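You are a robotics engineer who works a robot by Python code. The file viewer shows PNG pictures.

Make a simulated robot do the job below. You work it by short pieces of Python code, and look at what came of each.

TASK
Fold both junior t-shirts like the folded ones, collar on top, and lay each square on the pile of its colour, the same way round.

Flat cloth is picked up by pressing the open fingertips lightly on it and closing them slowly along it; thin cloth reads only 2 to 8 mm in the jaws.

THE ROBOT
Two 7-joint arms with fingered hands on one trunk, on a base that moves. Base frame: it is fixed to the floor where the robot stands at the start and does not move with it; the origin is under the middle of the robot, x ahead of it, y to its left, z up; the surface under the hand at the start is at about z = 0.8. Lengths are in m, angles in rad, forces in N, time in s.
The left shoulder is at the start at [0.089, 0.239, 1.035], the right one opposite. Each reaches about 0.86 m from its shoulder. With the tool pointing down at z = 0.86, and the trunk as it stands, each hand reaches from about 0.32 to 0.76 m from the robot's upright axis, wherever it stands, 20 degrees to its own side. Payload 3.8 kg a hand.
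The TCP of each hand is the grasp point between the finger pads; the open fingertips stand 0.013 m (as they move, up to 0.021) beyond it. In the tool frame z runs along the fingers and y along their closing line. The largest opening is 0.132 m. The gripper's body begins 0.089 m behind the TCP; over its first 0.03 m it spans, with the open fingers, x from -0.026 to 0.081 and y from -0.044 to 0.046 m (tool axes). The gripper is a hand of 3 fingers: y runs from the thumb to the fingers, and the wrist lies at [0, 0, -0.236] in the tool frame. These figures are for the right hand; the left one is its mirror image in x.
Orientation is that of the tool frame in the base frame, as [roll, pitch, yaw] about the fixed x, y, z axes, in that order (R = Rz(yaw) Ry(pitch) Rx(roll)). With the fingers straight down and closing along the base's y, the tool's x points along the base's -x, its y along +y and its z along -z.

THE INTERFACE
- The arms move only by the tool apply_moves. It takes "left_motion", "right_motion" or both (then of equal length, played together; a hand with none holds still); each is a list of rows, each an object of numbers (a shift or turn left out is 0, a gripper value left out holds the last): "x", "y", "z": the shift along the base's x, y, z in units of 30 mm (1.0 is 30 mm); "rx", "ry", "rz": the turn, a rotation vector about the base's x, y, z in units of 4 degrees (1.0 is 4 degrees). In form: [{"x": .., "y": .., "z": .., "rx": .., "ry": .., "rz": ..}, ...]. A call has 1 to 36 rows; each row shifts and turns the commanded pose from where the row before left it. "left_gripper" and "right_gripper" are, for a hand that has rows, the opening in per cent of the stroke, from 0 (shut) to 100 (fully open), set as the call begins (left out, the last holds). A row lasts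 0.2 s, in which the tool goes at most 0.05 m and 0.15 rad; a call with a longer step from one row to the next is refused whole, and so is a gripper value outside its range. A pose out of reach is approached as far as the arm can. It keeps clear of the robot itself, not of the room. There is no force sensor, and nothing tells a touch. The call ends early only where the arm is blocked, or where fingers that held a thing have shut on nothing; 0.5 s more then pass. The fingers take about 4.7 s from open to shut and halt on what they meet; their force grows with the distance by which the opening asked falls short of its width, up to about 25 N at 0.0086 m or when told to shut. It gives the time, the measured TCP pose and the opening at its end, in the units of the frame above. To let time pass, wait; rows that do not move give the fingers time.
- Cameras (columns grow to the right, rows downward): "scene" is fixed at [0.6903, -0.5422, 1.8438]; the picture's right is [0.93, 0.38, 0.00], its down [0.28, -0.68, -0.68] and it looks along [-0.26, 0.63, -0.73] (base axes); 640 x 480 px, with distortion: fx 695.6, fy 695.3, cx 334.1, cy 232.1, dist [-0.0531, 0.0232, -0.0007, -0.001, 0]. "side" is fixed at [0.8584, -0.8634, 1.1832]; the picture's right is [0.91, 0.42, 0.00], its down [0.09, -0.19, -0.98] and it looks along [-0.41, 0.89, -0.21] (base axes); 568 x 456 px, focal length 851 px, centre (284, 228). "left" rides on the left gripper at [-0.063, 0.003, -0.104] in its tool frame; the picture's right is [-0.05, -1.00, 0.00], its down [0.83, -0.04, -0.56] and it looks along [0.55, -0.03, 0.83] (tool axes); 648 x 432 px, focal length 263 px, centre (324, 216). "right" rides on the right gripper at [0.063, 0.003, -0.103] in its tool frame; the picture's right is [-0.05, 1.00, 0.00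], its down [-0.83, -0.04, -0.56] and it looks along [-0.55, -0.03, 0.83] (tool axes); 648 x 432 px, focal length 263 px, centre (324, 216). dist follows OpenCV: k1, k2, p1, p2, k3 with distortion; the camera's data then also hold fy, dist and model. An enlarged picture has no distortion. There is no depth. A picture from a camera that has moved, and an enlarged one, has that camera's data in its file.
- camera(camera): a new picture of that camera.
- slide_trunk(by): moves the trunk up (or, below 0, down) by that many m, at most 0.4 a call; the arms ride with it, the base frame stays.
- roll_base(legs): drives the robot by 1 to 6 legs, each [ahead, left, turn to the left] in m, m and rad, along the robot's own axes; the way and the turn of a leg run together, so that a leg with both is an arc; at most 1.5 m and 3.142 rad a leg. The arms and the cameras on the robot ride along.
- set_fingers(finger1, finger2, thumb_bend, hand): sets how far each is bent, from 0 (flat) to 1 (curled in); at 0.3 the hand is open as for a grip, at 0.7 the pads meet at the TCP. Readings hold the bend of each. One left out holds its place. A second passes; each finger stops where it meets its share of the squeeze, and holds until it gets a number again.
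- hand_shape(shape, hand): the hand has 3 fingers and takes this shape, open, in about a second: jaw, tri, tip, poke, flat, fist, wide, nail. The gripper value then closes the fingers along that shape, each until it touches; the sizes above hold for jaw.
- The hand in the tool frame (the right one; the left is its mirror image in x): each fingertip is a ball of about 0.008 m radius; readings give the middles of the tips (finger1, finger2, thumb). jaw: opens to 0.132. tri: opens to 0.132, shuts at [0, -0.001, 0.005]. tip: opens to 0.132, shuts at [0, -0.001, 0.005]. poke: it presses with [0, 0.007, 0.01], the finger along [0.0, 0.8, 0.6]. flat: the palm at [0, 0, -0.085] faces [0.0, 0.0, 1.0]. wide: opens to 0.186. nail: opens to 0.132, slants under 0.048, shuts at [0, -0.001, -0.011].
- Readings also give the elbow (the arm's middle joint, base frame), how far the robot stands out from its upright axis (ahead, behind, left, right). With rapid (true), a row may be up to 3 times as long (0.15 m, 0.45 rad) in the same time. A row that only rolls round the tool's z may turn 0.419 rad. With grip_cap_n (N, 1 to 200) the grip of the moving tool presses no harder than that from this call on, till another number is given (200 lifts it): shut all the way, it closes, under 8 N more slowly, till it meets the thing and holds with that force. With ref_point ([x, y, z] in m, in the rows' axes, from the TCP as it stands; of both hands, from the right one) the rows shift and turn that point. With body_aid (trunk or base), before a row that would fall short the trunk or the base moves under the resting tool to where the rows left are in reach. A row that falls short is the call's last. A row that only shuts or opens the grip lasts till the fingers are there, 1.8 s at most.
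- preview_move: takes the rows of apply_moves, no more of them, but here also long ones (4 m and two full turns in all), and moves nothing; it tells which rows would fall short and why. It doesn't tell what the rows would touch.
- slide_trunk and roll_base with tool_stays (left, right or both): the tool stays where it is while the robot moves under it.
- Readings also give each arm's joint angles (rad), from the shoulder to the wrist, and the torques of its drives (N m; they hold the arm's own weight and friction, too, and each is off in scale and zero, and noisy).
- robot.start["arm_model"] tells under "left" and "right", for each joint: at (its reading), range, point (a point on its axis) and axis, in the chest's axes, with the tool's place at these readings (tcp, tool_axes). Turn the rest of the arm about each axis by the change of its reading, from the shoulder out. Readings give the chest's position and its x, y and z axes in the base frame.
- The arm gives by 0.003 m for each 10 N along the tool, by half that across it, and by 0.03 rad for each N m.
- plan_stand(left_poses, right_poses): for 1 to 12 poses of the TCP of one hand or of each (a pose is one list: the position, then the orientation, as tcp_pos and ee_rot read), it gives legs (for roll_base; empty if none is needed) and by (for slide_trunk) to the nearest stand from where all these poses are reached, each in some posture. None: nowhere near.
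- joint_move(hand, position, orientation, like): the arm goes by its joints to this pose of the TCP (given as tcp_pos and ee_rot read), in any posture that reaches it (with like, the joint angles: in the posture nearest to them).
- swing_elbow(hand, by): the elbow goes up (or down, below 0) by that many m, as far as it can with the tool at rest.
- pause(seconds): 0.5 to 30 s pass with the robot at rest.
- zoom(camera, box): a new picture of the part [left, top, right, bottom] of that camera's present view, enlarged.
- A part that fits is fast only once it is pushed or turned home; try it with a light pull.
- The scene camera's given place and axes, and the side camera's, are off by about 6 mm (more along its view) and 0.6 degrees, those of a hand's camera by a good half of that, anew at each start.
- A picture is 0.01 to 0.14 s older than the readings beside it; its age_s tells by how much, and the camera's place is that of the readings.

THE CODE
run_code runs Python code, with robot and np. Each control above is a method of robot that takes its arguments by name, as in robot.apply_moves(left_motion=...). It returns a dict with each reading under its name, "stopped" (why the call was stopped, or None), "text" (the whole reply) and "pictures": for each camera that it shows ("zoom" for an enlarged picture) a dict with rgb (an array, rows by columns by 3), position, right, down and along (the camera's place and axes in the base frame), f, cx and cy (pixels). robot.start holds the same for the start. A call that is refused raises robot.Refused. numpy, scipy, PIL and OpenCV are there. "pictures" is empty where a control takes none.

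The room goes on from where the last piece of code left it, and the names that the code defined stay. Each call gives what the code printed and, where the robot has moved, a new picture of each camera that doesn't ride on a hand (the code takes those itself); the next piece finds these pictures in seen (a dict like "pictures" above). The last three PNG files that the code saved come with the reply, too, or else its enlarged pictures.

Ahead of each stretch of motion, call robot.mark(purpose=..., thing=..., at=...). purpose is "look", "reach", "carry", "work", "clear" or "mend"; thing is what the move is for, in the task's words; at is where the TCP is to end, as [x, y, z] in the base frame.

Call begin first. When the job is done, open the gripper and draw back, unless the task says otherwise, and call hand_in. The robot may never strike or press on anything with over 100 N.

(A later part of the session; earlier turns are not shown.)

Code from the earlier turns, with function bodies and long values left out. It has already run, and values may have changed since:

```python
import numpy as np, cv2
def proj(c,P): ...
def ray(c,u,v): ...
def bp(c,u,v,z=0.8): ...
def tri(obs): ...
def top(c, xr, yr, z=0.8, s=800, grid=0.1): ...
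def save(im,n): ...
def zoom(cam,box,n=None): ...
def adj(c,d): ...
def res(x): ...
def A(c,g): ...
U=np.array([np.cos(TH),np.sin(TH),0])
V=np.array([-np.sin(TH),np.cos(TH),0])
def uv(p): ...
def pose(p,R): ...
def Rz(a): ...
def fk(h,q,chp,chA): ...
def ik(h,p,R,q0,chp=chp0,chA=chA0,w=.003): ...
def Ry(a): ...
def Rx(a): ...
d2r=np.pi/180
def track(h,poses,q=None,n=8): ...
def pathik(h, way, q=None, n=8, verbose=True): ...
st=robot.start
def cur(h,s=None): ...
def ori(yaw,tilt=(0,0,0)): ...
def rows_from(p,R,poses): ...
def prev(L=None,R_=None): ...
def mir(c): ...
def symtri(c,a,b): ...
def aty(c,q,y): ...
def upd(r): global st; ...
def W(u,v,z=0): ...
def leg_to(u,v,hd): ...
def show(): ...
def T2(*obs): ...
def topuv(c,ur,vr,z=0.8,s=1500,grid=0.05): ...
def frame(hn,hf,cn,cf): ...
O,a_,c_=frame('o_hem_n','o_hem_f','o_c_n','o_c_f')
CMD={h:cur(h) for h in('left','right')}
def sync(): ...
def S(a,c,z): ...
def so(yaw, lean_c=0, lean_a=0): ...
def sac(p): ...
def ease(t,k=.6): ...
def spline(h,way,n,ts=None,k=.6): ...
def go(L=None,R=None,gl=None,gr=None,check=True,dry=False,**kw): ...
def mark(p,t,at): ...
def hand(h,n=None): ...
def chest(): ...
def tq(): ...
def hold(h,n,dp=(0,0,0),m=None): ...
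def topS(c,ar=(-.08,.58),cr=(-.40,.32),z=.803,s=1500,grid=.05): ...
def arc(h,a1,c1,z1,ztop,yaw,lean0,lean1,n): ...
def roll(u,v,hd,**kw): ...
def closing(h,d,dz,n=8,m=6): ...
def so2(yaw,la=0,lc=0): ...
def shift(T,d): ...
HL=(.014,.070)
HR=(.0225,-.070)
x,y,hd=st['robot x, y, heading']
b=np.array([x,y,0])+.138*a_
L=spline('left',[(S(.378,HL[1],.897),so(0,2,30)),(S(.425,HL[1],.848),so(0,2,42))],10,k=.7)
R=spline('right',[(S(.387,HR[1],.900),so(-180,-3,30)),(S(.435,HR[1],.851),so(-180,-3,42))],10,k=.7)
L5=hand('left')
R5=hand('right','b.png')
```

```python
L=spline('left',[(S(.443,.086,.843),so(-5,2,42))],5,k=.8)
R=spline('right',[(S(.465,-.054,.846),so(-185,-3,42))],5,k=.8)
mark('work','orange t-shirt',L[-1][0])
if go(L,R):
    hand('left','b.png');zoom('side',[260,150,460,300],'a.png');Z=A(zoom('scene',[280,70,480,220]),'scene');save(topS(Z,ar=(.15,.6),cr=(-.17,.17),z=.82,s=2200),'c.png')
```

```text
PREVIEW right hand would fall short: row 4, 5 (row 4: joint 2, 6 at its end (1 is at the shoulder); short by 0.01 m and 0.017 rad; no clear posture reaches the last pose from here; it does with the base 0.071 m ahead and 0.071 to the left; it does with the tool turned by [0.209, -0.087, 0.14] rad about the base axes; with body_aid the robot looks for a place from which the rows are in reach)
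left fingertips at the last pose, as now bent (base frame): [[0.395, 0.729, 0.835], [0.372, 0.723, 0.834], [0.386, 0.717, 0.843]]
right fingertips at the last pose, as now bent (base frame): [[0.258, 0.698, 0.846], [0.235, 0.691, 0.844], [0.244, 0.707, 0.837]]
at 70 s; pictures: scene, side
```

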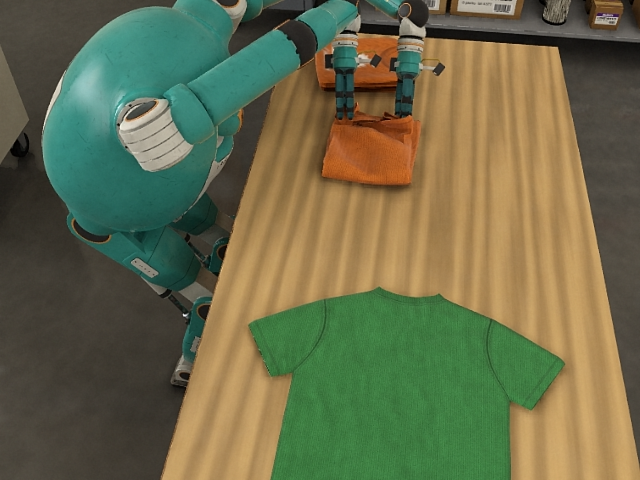

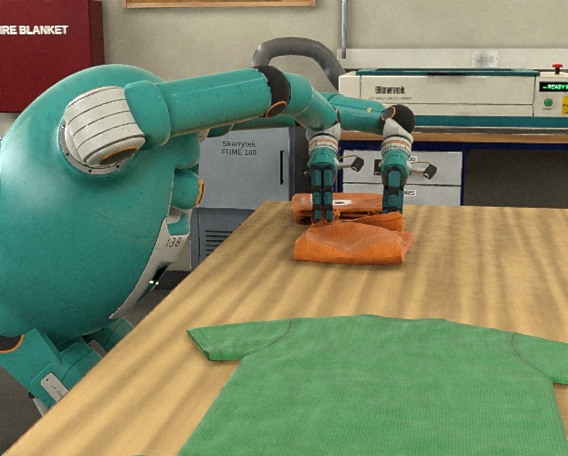

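```python
R=spline('right',[(S(.464,-.054,.845),so(-185,-3,31))],5,k=.8)
mark('work','orange t-shirt',L[-1][0])
if go(L,R):
    hand('left','b.png');zoom('side',[260,150,460,300],'a.png');Z=A(zoom('scene',[280,70,480,220]),'scene');save(topS(Z,ar=(.15,.6),cr=(-.17,.17),z=.82,s=2200),'c.png')
```

```text
left sac [0.4445 0.0854 0.8435] err mm [-1.   1.2  0.5] rot 0.001 w 0.0
right sac [ 0.4651 -0.054   0.8452] err mm [-0.4  1.1  0.2] rot 0.004 w 0.0007
at 73 s; pictures: scene, side, b.png, a.png, c.png
```

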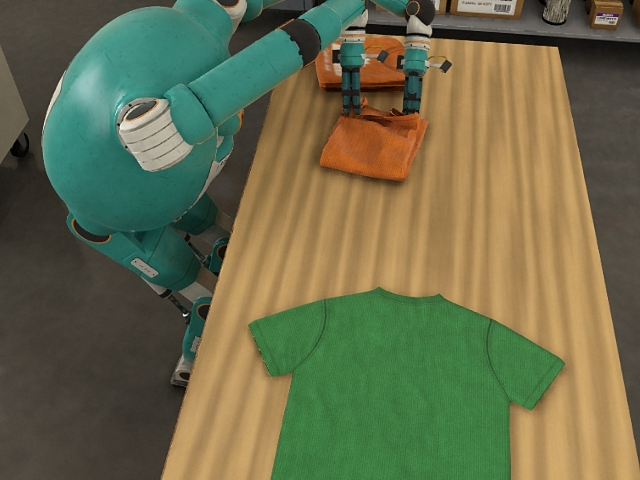

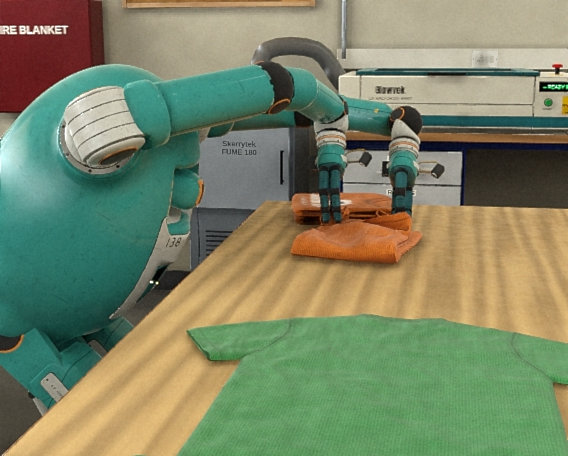

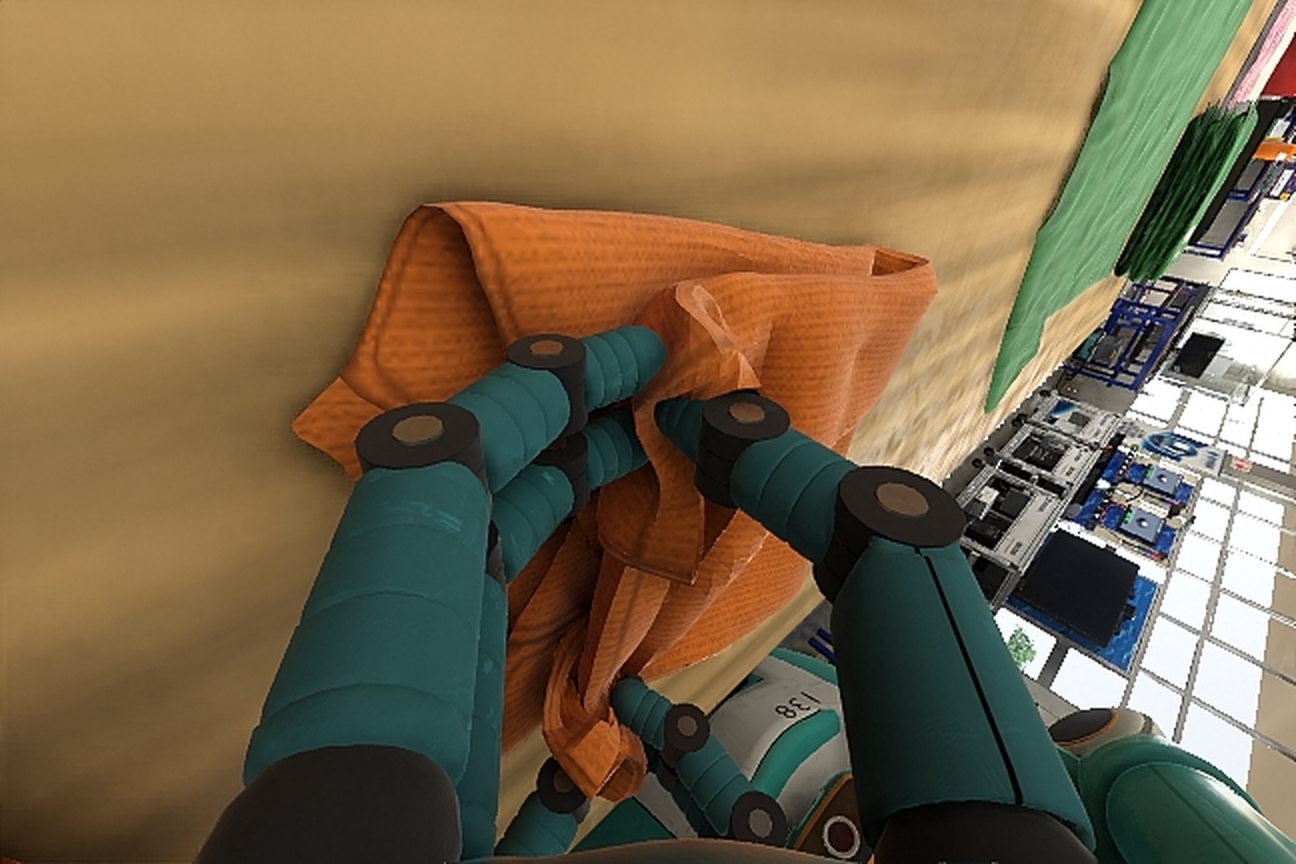

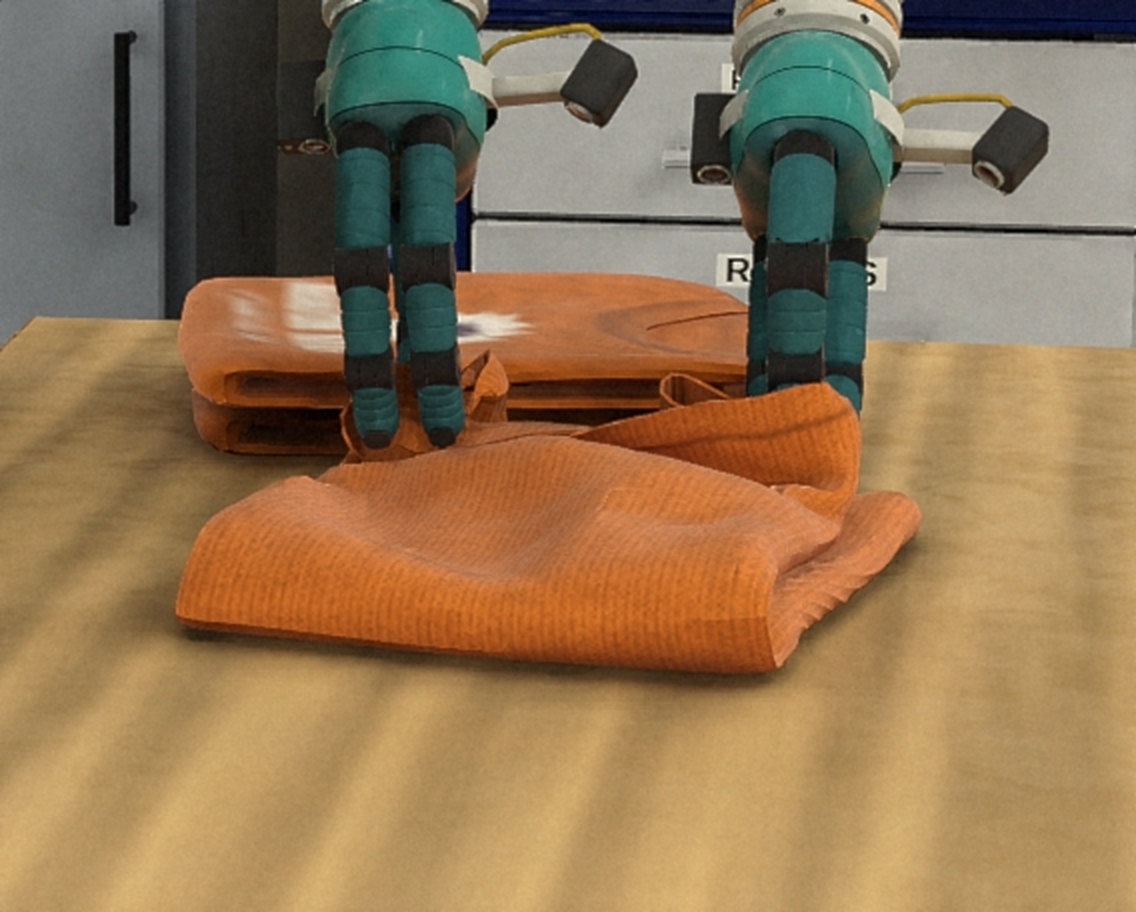

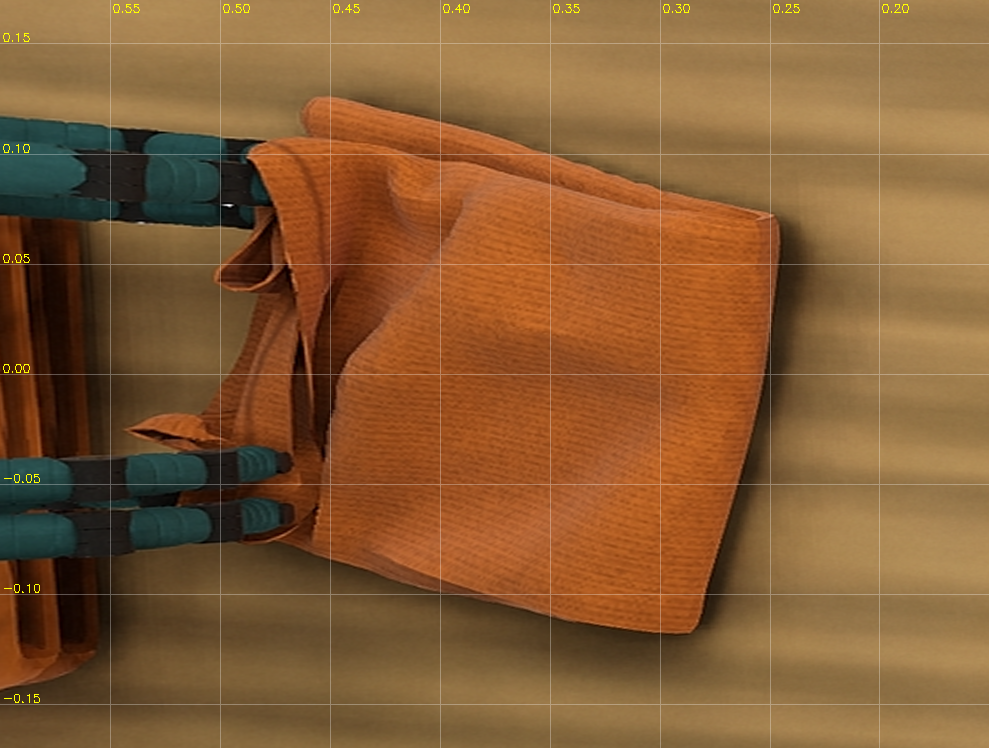

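```python
show()
L5=hand('left');R5=hand('right','b.png')
for n,c,q,z in [('collar far tip',L5,(291,428),.801),('shoulder far',L5,(425,206),.815)]:
    print(n,sac(bp(c,q[0]/2,q[1]/2,z)))
save(topS(R5,ar=(.15,.6),cr=(-.17,.17),z=.805,s=2200),'c.png')
print([sac(W(u,v,.83)) for u,v in[(.335,.70),(.55,.742)]])
```

```text
t 71.2 base uv [0.0189 0.4409] hd -0.3 chest [-0.053, 0.443, 1.0431]
left uv [0.5618 0.597  0.8435] w 0.0 q [1.595, 1.361, -1.063, 1.693, -0.97, 1.061, -1.066] tips [[-0.0115, 0.0079, 0.0056], [0.0121, 0.0071, 0.0049], [0.0003, -0.0047, 0.005]]
right uv [0.4214 0.61   0.8452] w 0.0007 q [2.522, -0.23, -1.791, 0.749, -1.11, 1.824, -0.171] tips [[0.0114, 0.0025, 0.0047], [-0.012, 0.0047, 0.0048], [-0.0013, -0.0123, 0.0032]]
collar far tip [0.5073 0.0899 0.801 ]
shoulder far [0.4727 0.1305 0.815 ]
[array([ 0.5596, -0.1354,  0.83  ]), array([0.5899, 0.0816, 0.83  ])]
at 77 s; pictures: b.png, c.png
```

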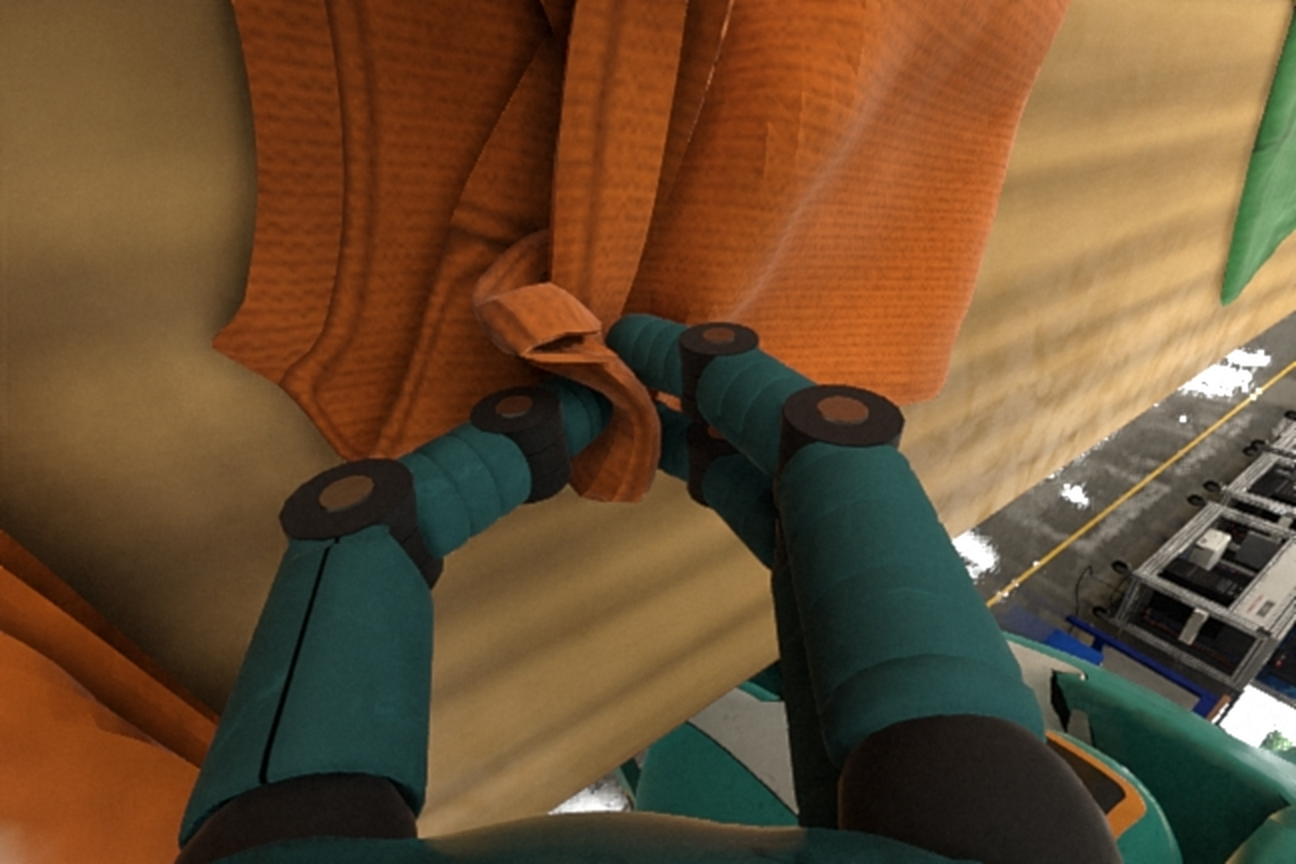

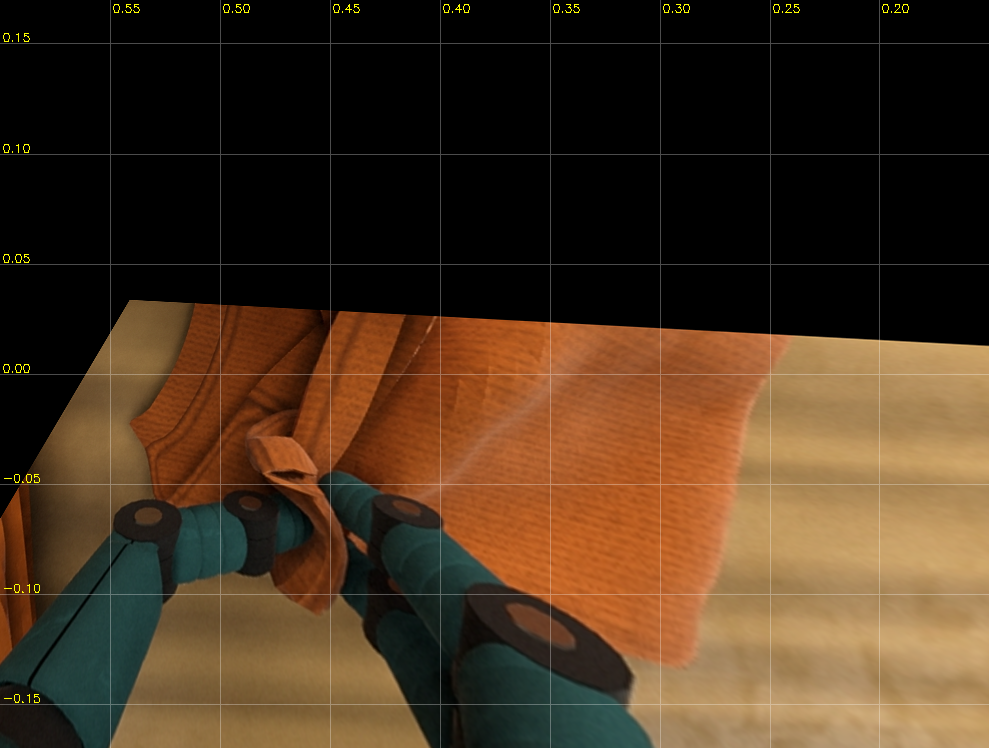

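```python
ts=[.5,1]
L=spline('left',[(S(.452,.088,.853),so(-7,2,33)),(S(.490,.096,.856),so(-10,2,10))],9,ts=ts,k=.4)
R=spline('right',[(S(.472,-.052,.854),so(-187,-3,22)),(S(.503,-.046,.857),so(-190,-3,3))],9,ts=ts,k=.4)
mark('clear','orange t-shirt',L[-1][0])
if go(L,R,26,26):
    hand('left','b.png');zoom('side',[260,150,460,300],'a.png');Z=A(zoom('scene',[280,70,480,220]),'scene');save(topS(Z,ar=(.15,.6),cr=(-.17,.17),z=.82,s=2200),'c.png')
```

```text
left sac [0.4913 0.0956 0.8558] err mm [-0.8  1.1 -0.2] rot 0.008 w 0.0351
right sac [ 0.5032 -0.0456  0.8569] err mm [ 0.3  0.3 -0.1] rot 0.004 w 0.0344
at 80 s; pictures: scene, side, b.png, a.png, c.png
```

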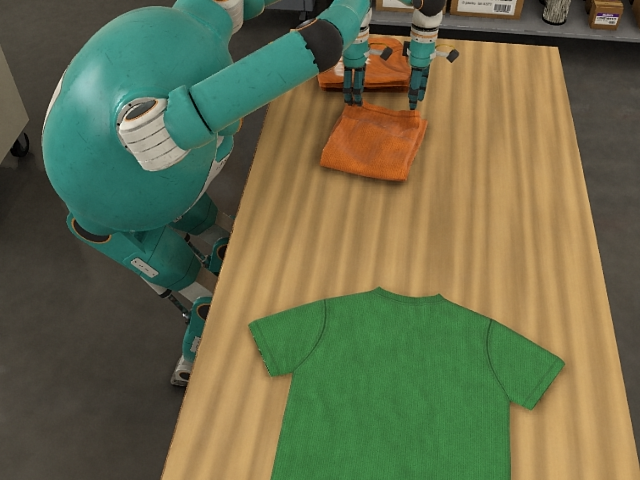

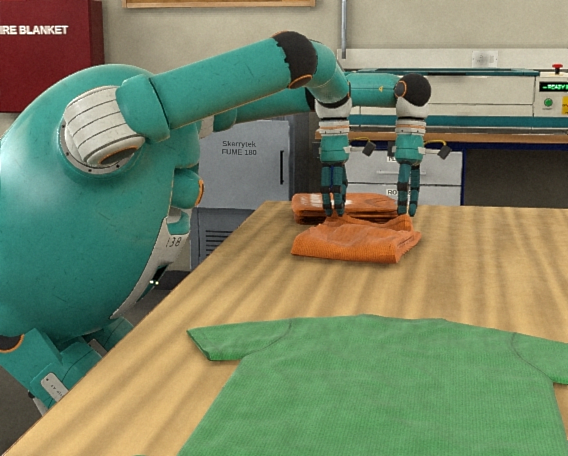

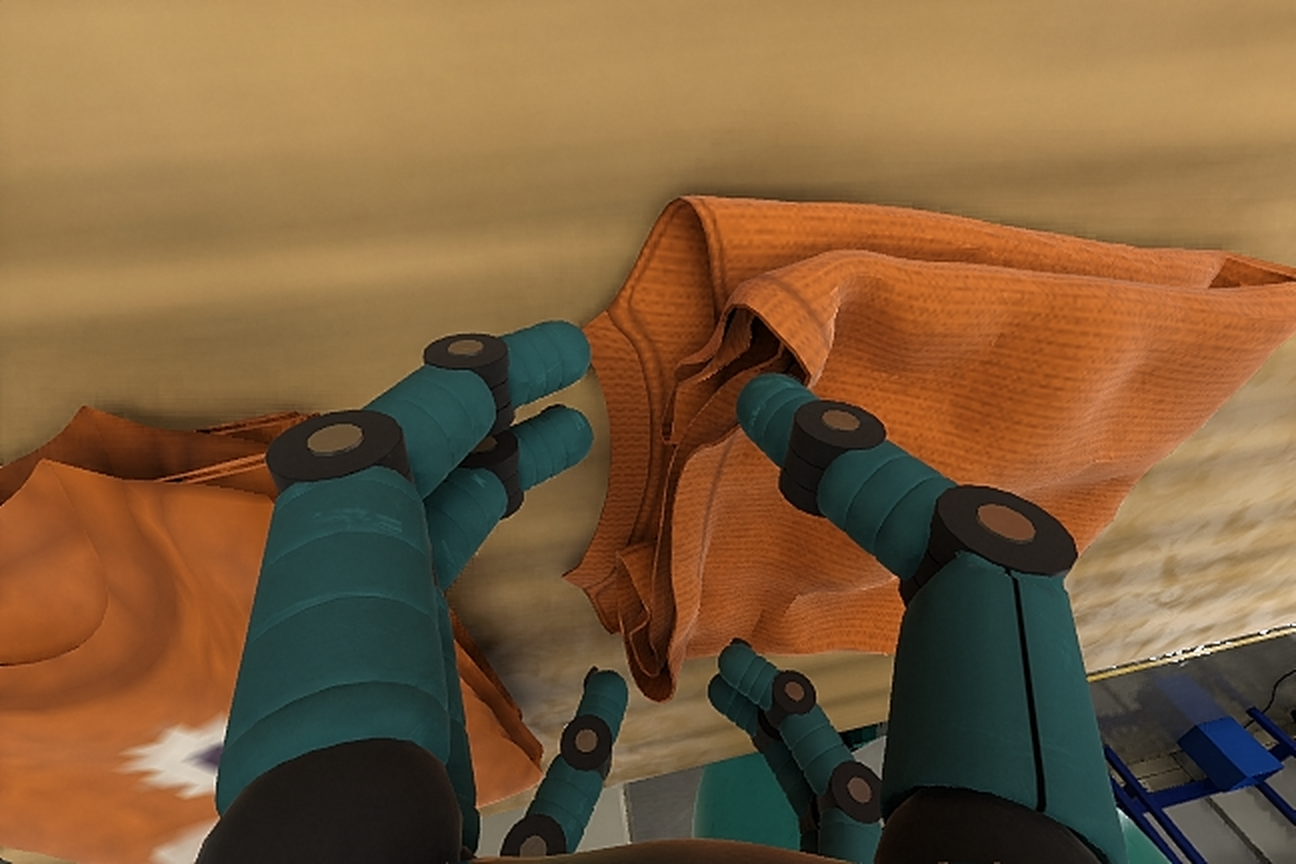

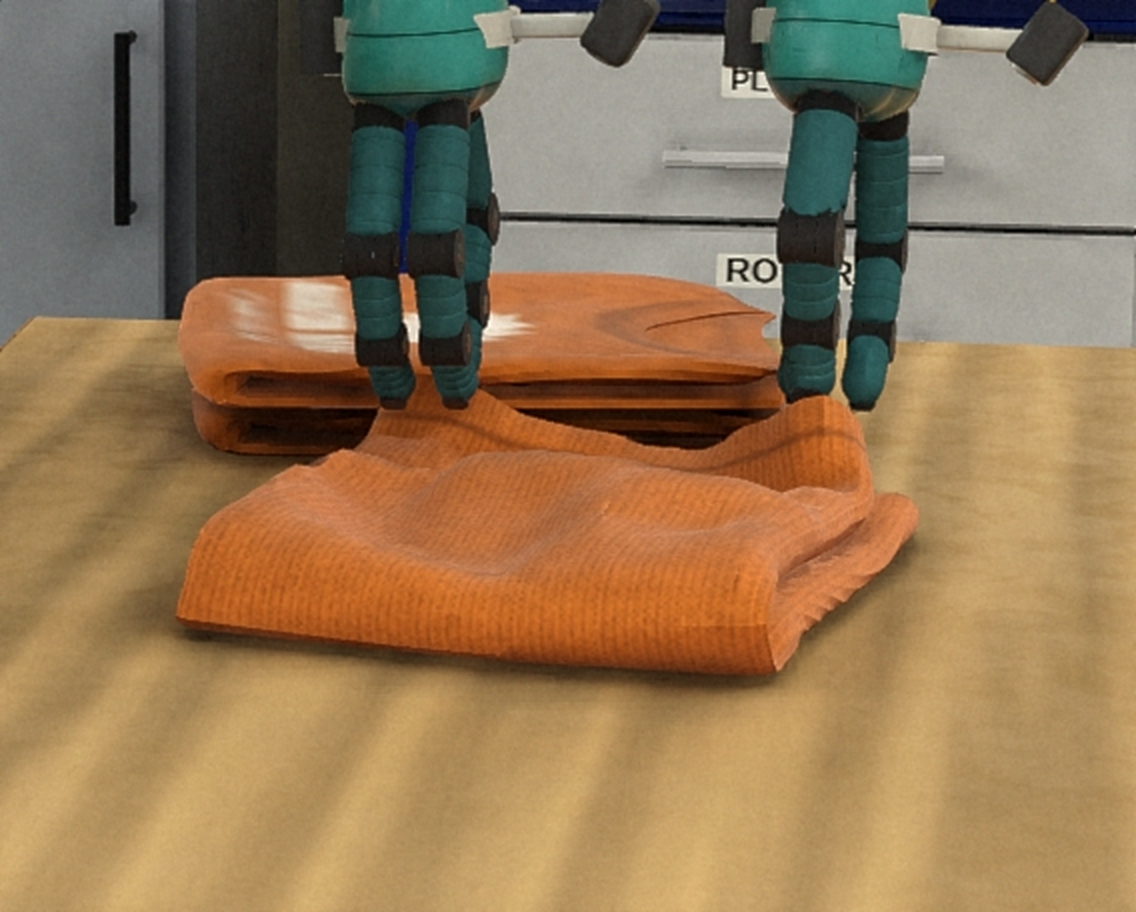

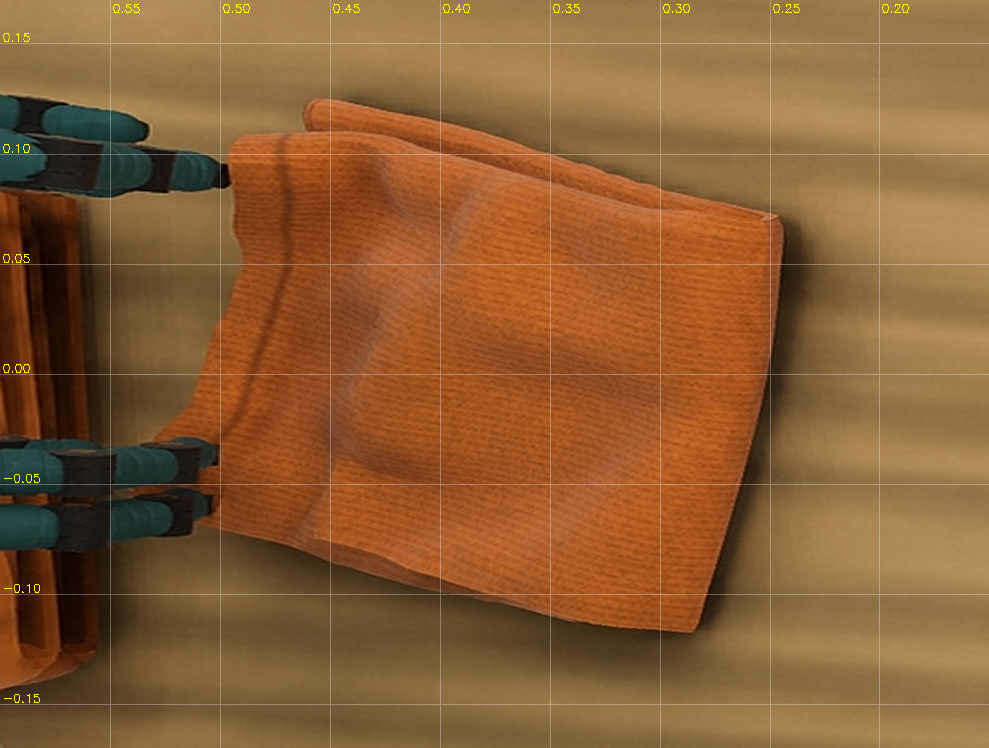

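```python
O=S(.259,-.023,0);Rr=Rz(-12.5*d2r);a_=Rr@a_;c_=Rr@c_
for h in CMD: print(h,sac(CMD[h][0]))
PL=(.012,.069);PR=(.017,-.069)
L=spline('left',[(S(.235,.066,.888),so(0,2,4)),(S(.10,.069,.895),so(0,2)),(S(*PL,.868),so(0,2))],13)
R=spline('right',[(S(.22,-.074,.889),so(-180,-3,2)),(S(.10,-.070,.896),so(-180,-3)),(S(*PR,.870),so(-180,-3))],13)
mark('reach','orange t-shirt',S(*PL,.813))
if go(L,R,30,30):
    L6=hand('left','b.png');R6=hand('right','c.png');zoom('side',[260,170,460,320],'a.png')
```

```text
left [0.2513 0.0662 0.856 ]
right [ 0.2332 -0.0753  0.857 ]
left sac [0.0132 0.0687 0.8681] err mm [-0.4  1.2  0.1] rot 0.002 w 0.0391
right sac [ 0.0174 -0.0695  0.8703] err mm [-0.5  0.3  0.3] rot 0.004 w 0.0396
at 83 s; pictures: scene, side, b.png, c.png, a.png
```

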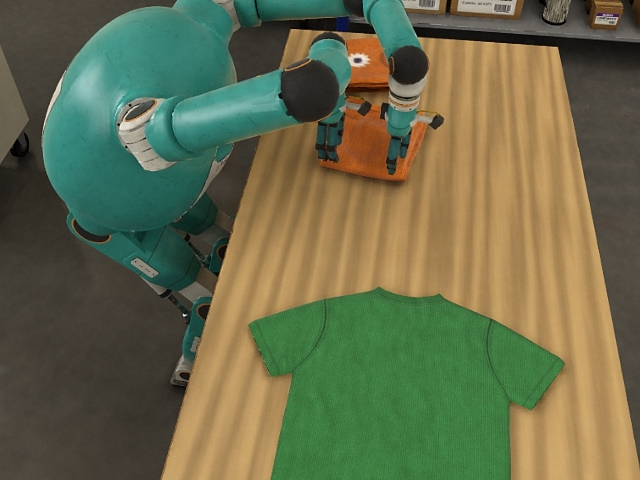

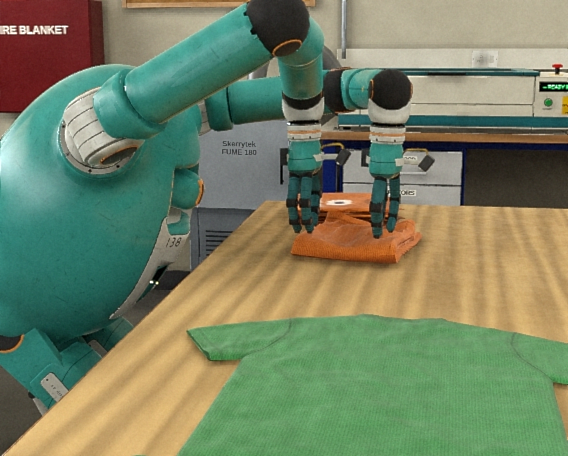

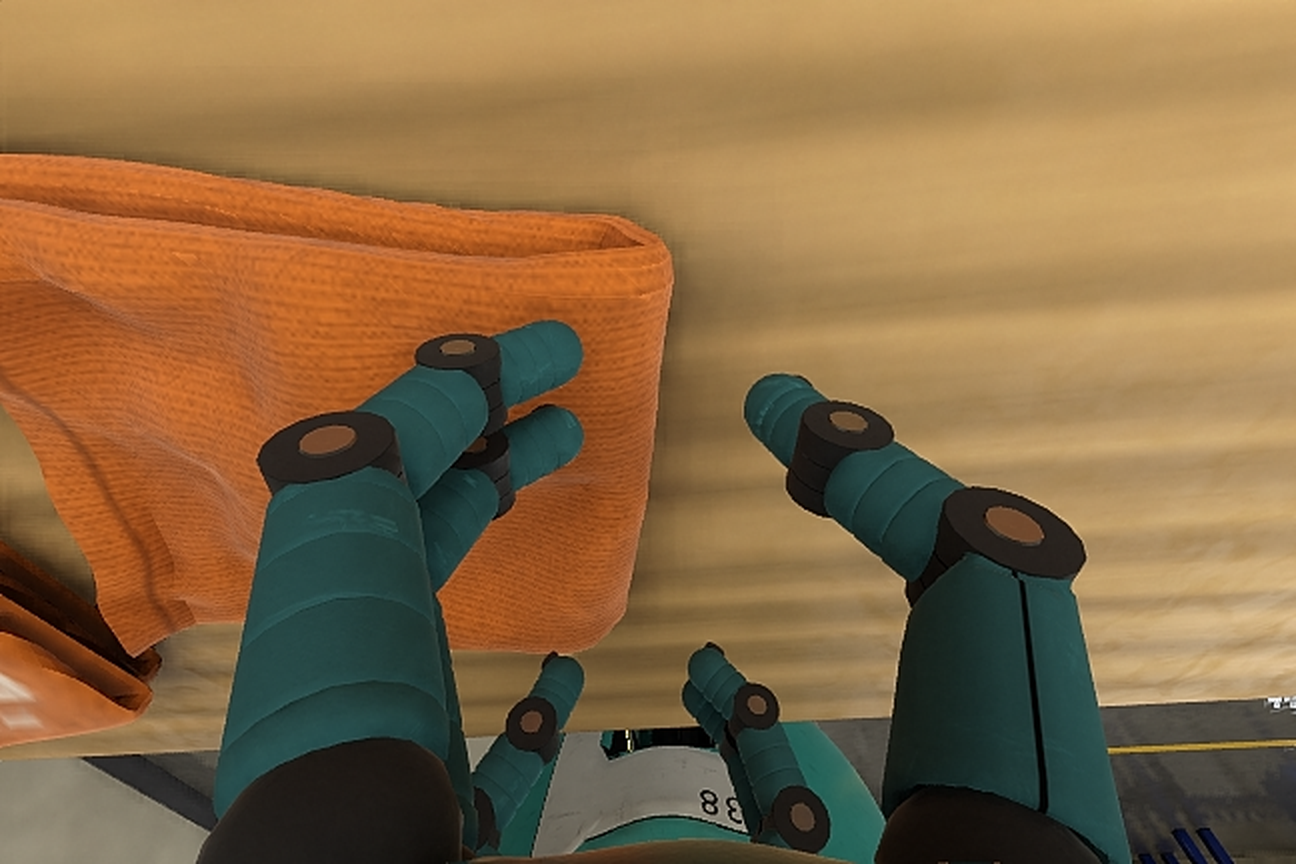

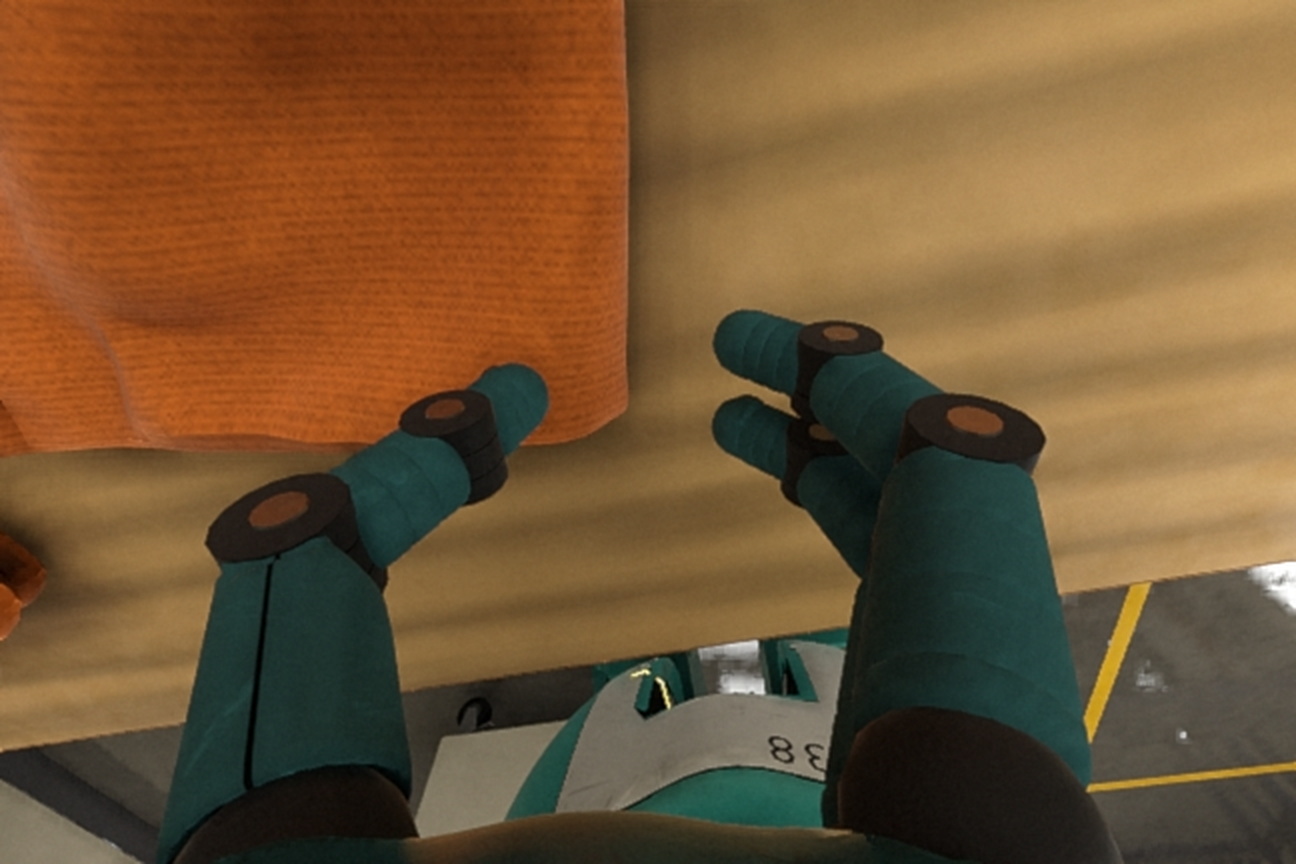

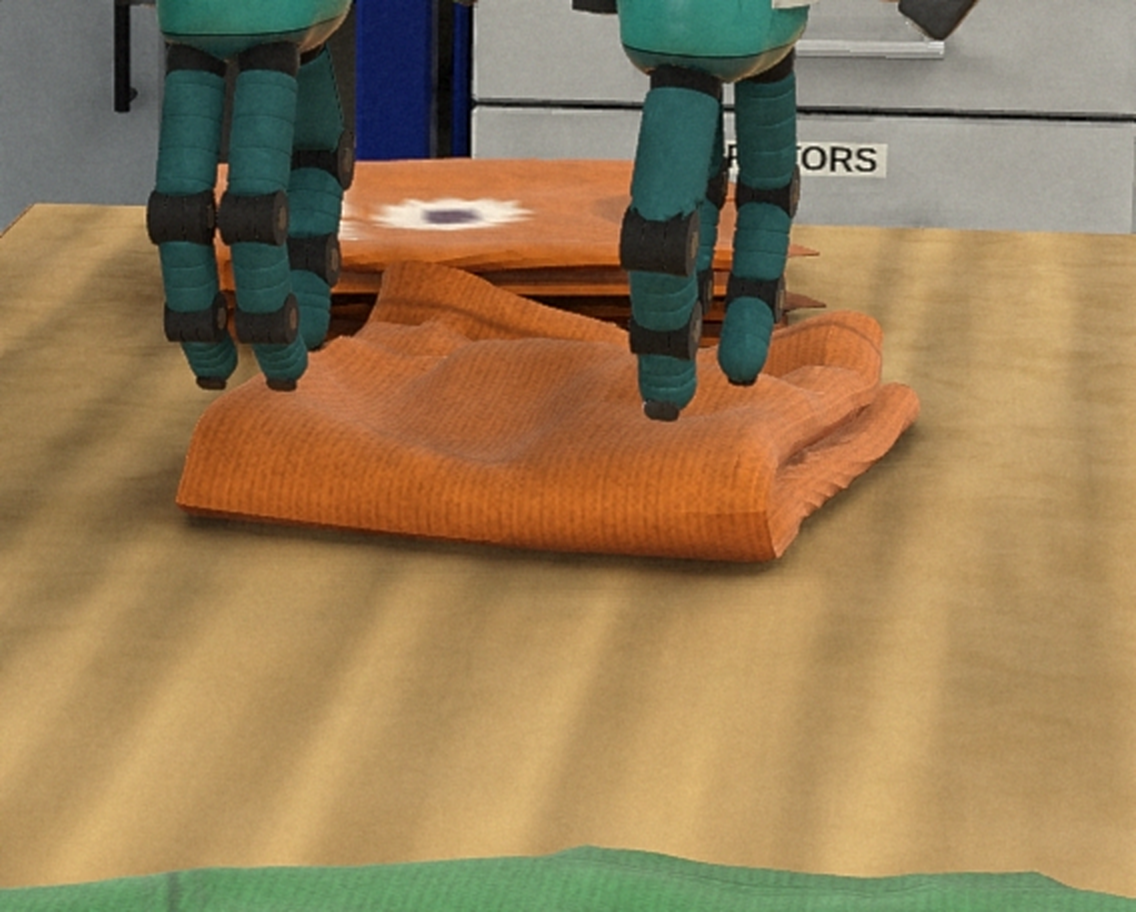

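```python
for n,c,q,z in [('L',L6,(672,270),.815),('L',L6,(662,360),.815),('L',L6,(648,500),.815),('L near',L6,(626,612),.812),('L far side',L6,(600,214),.81),('R',R6,(628,405),.812),('R',R6,(629,280),.815),('R',R6,(625,2),.815),('R side',R6,(530,445),.825)]:
    print(n,sac(bp(c,q[0]/2,q[1]/2,z)))
```

```text
L [0.0071 0.0841 0.815 ]
L [0.0081 0.0541 0.815 ]
L [ 0.0095 -0.0088  0.815 ]
L near [ 0.0164 -0.0865  0.812 ]
L far side [0.0287 0.0975 0.81  ]
R [ 0.0265 -0.0973  0.812 ]
R [ 0.0229 -0.0529  0.815 ]
R [0.0192 0.0132 0.815 ]
R side [ 0.0599 -0.104   0.825 ]
at 83 s; pictures: none, as the robot has not moved
```

```python
PL=(.020,.068);PR=(.036,-.070)
mark('reach','orange t-shirt',S(*PL,.812))
if go(spline('left',[(S(*PL,.845),so(0,2)),(S(*PL,.8118),so(0,2))],7,k=1),spline('right',[(S(*PR,.847),so(-180,-3)),(S(*PR,.8148),so(-180,-3))],7,k=1)):
    tq();hand('left','b.png');hand('right','c.png');zoom('side',[275,190,435,300],'a.png')
```

```text
left sac [0.0215 0.0672 0.818 ] err mm [-1.   1.4  6.2] rot 0.007 w 0.0405
right sac [ 0.0376 -0.0708  0.82  ] err mm [-0.9  1.5  5.2] rot 0.013 w 0.0399
  tq [12.34, 2.85, 2.61, -0.17, 0.12, -0.72, -0.22] [9.66, 2.28, 1.67, -0.42, 0.09, 0.22, 0.07]
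  tips [[-0.012, 0.0273, 0.0035], [0.012, 0.0273, 0.0055], [-0.0003, -0.0289, 0.004]] [[0.0114, 0.0283, 0.0052], [-0.0118, 0.0282, 0.0051], [0.0005, -0.0269, 0.0033]]
at 86 s; pictures: scene, side, b.png, c.png, a.png
```

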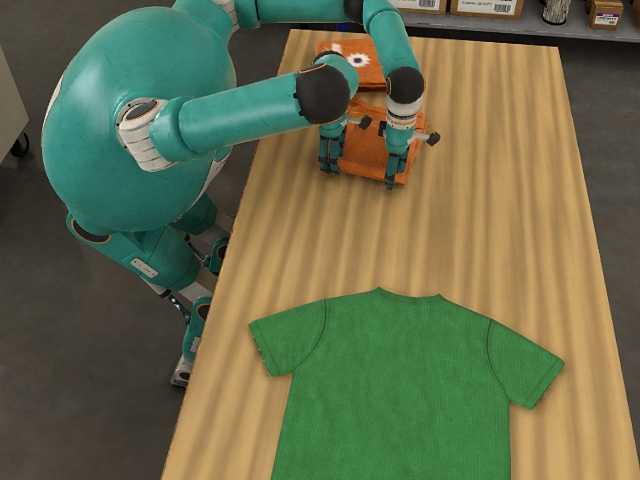

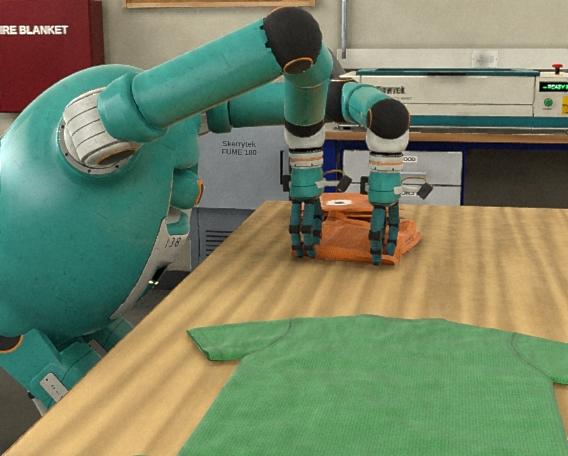

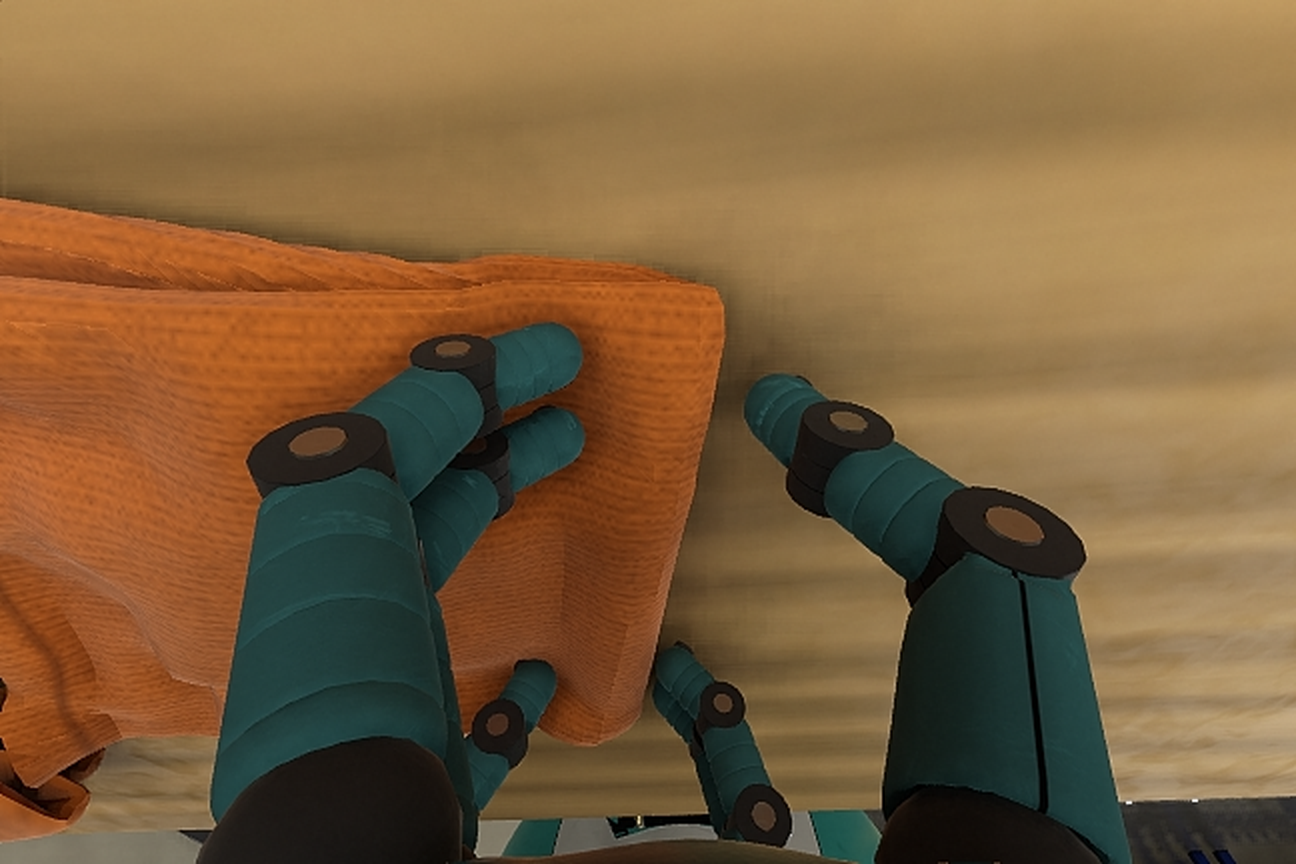

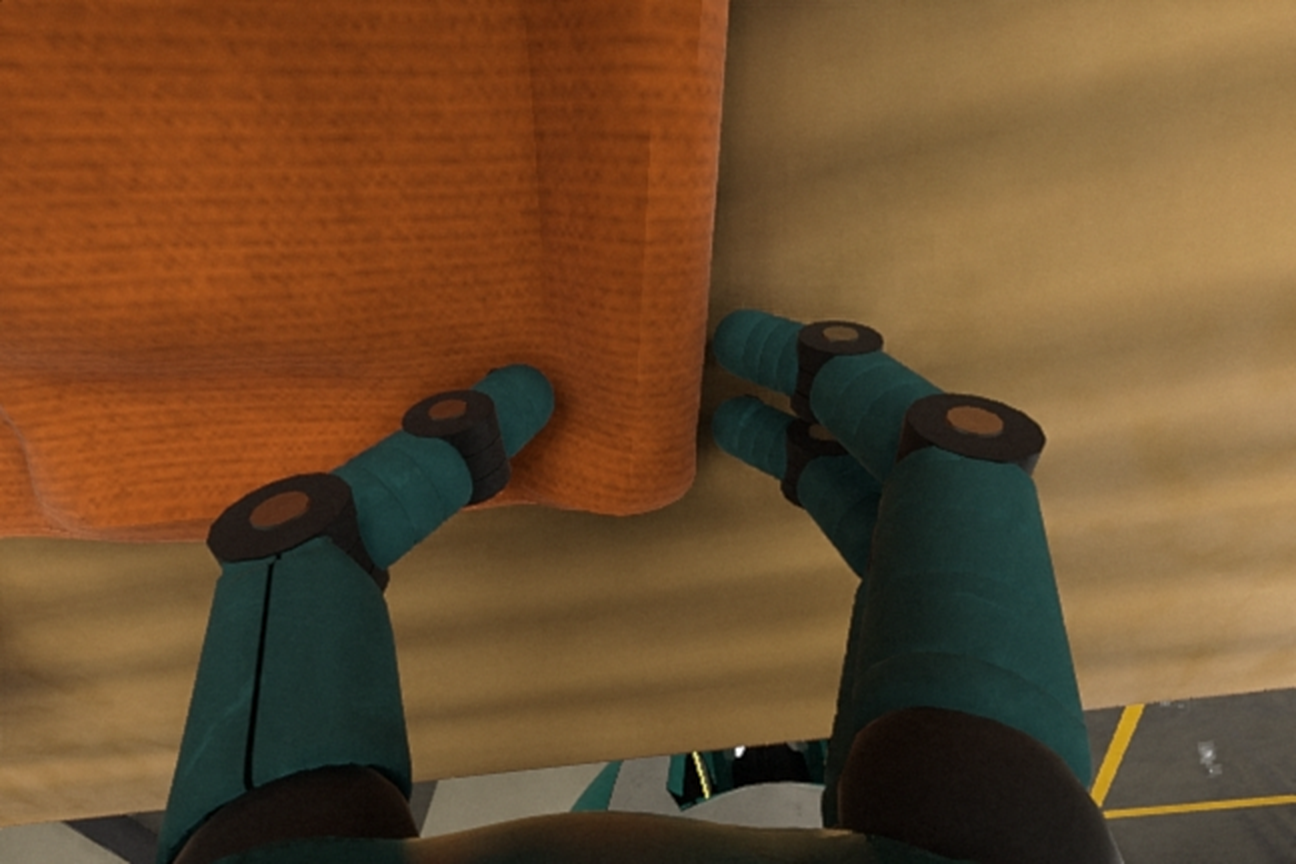

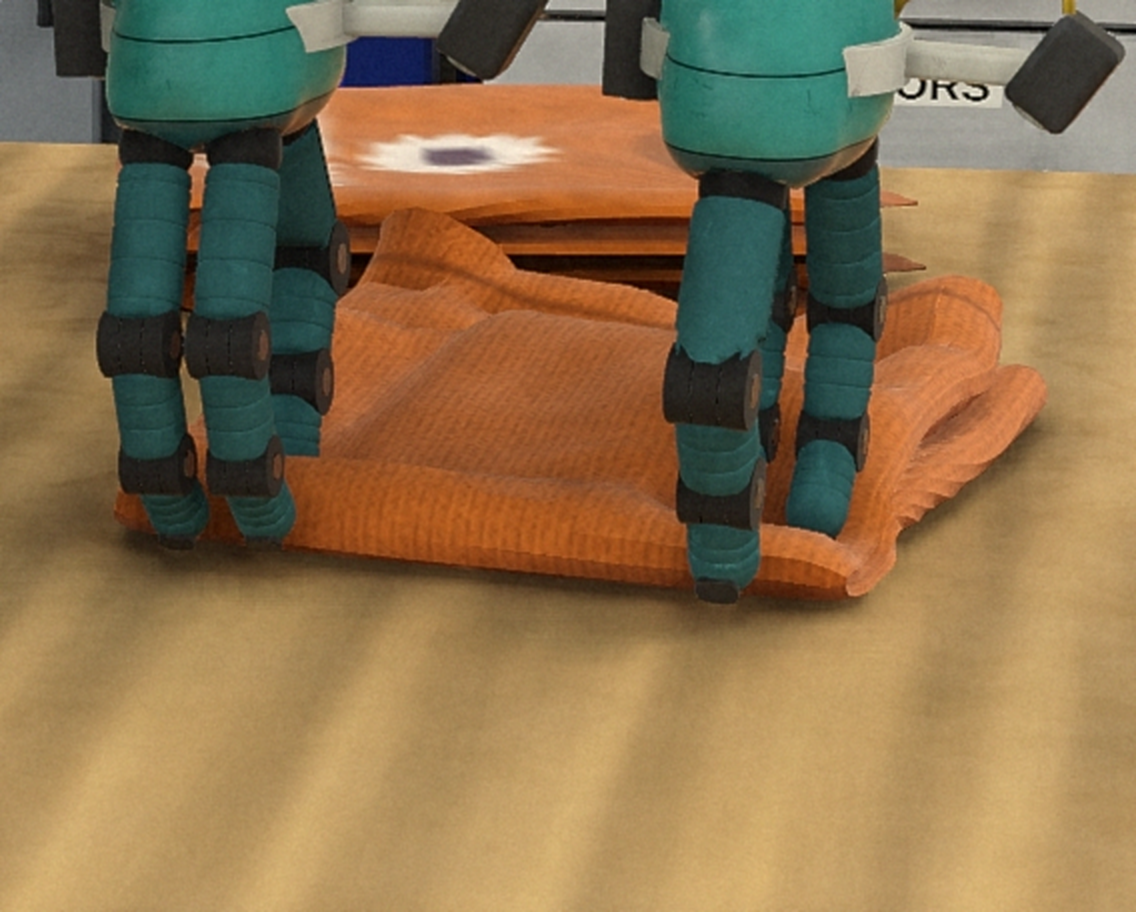

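```python
def close_lean(P,z,yaw,lc,n=9,m=7,da=.017):
    out=[]
    for i in range(n):
        s=min(1,(i+1)/m);out.append((S(P[0]+da*s,P[1],z),so(yaw,lc,-5-9*s)))
    return out
mark('carry','orange t-shirt',S(PL[0]+.017,PL[1],.814))
if go(close_lean(PL,.8138,0,2),close_lean(PR,.8164,-180,-3),0,0):
    tq();hand('left','b.png');hand('right','c.png');zoom('side',[275,190,435,300],'a.png')
```

```text
left sac [0.0376 0.0666 0.818 ] err mm [-1.5  0.4  4.2] rot 0.003 w 0.0035
right sac [ 0.0527 -0.0701  0.8188] err mm [-0.1 -0.4  2.4] rot 0.006 w 0.005
  tq [13.62, 4.78, 3.51, -1.02, -0.41, -0.5, -0.18] [11.8, 2.18, 4.71, -0.65, -0.03, -0.55, -0.02]
  tips [[-0.0123, 0.0089, 0.0054], [0.0122, 0.0063, 0.0045], [0.0002, -0.012, 0.0041]] [[0.0119, 0.0075, 0.0071], [-0.0119, 0.006, 0.0059], [-0.0001, -0.021, 0.0047]]
at 91 s; pictures: scene, side, b.png, c.png, a.png
```

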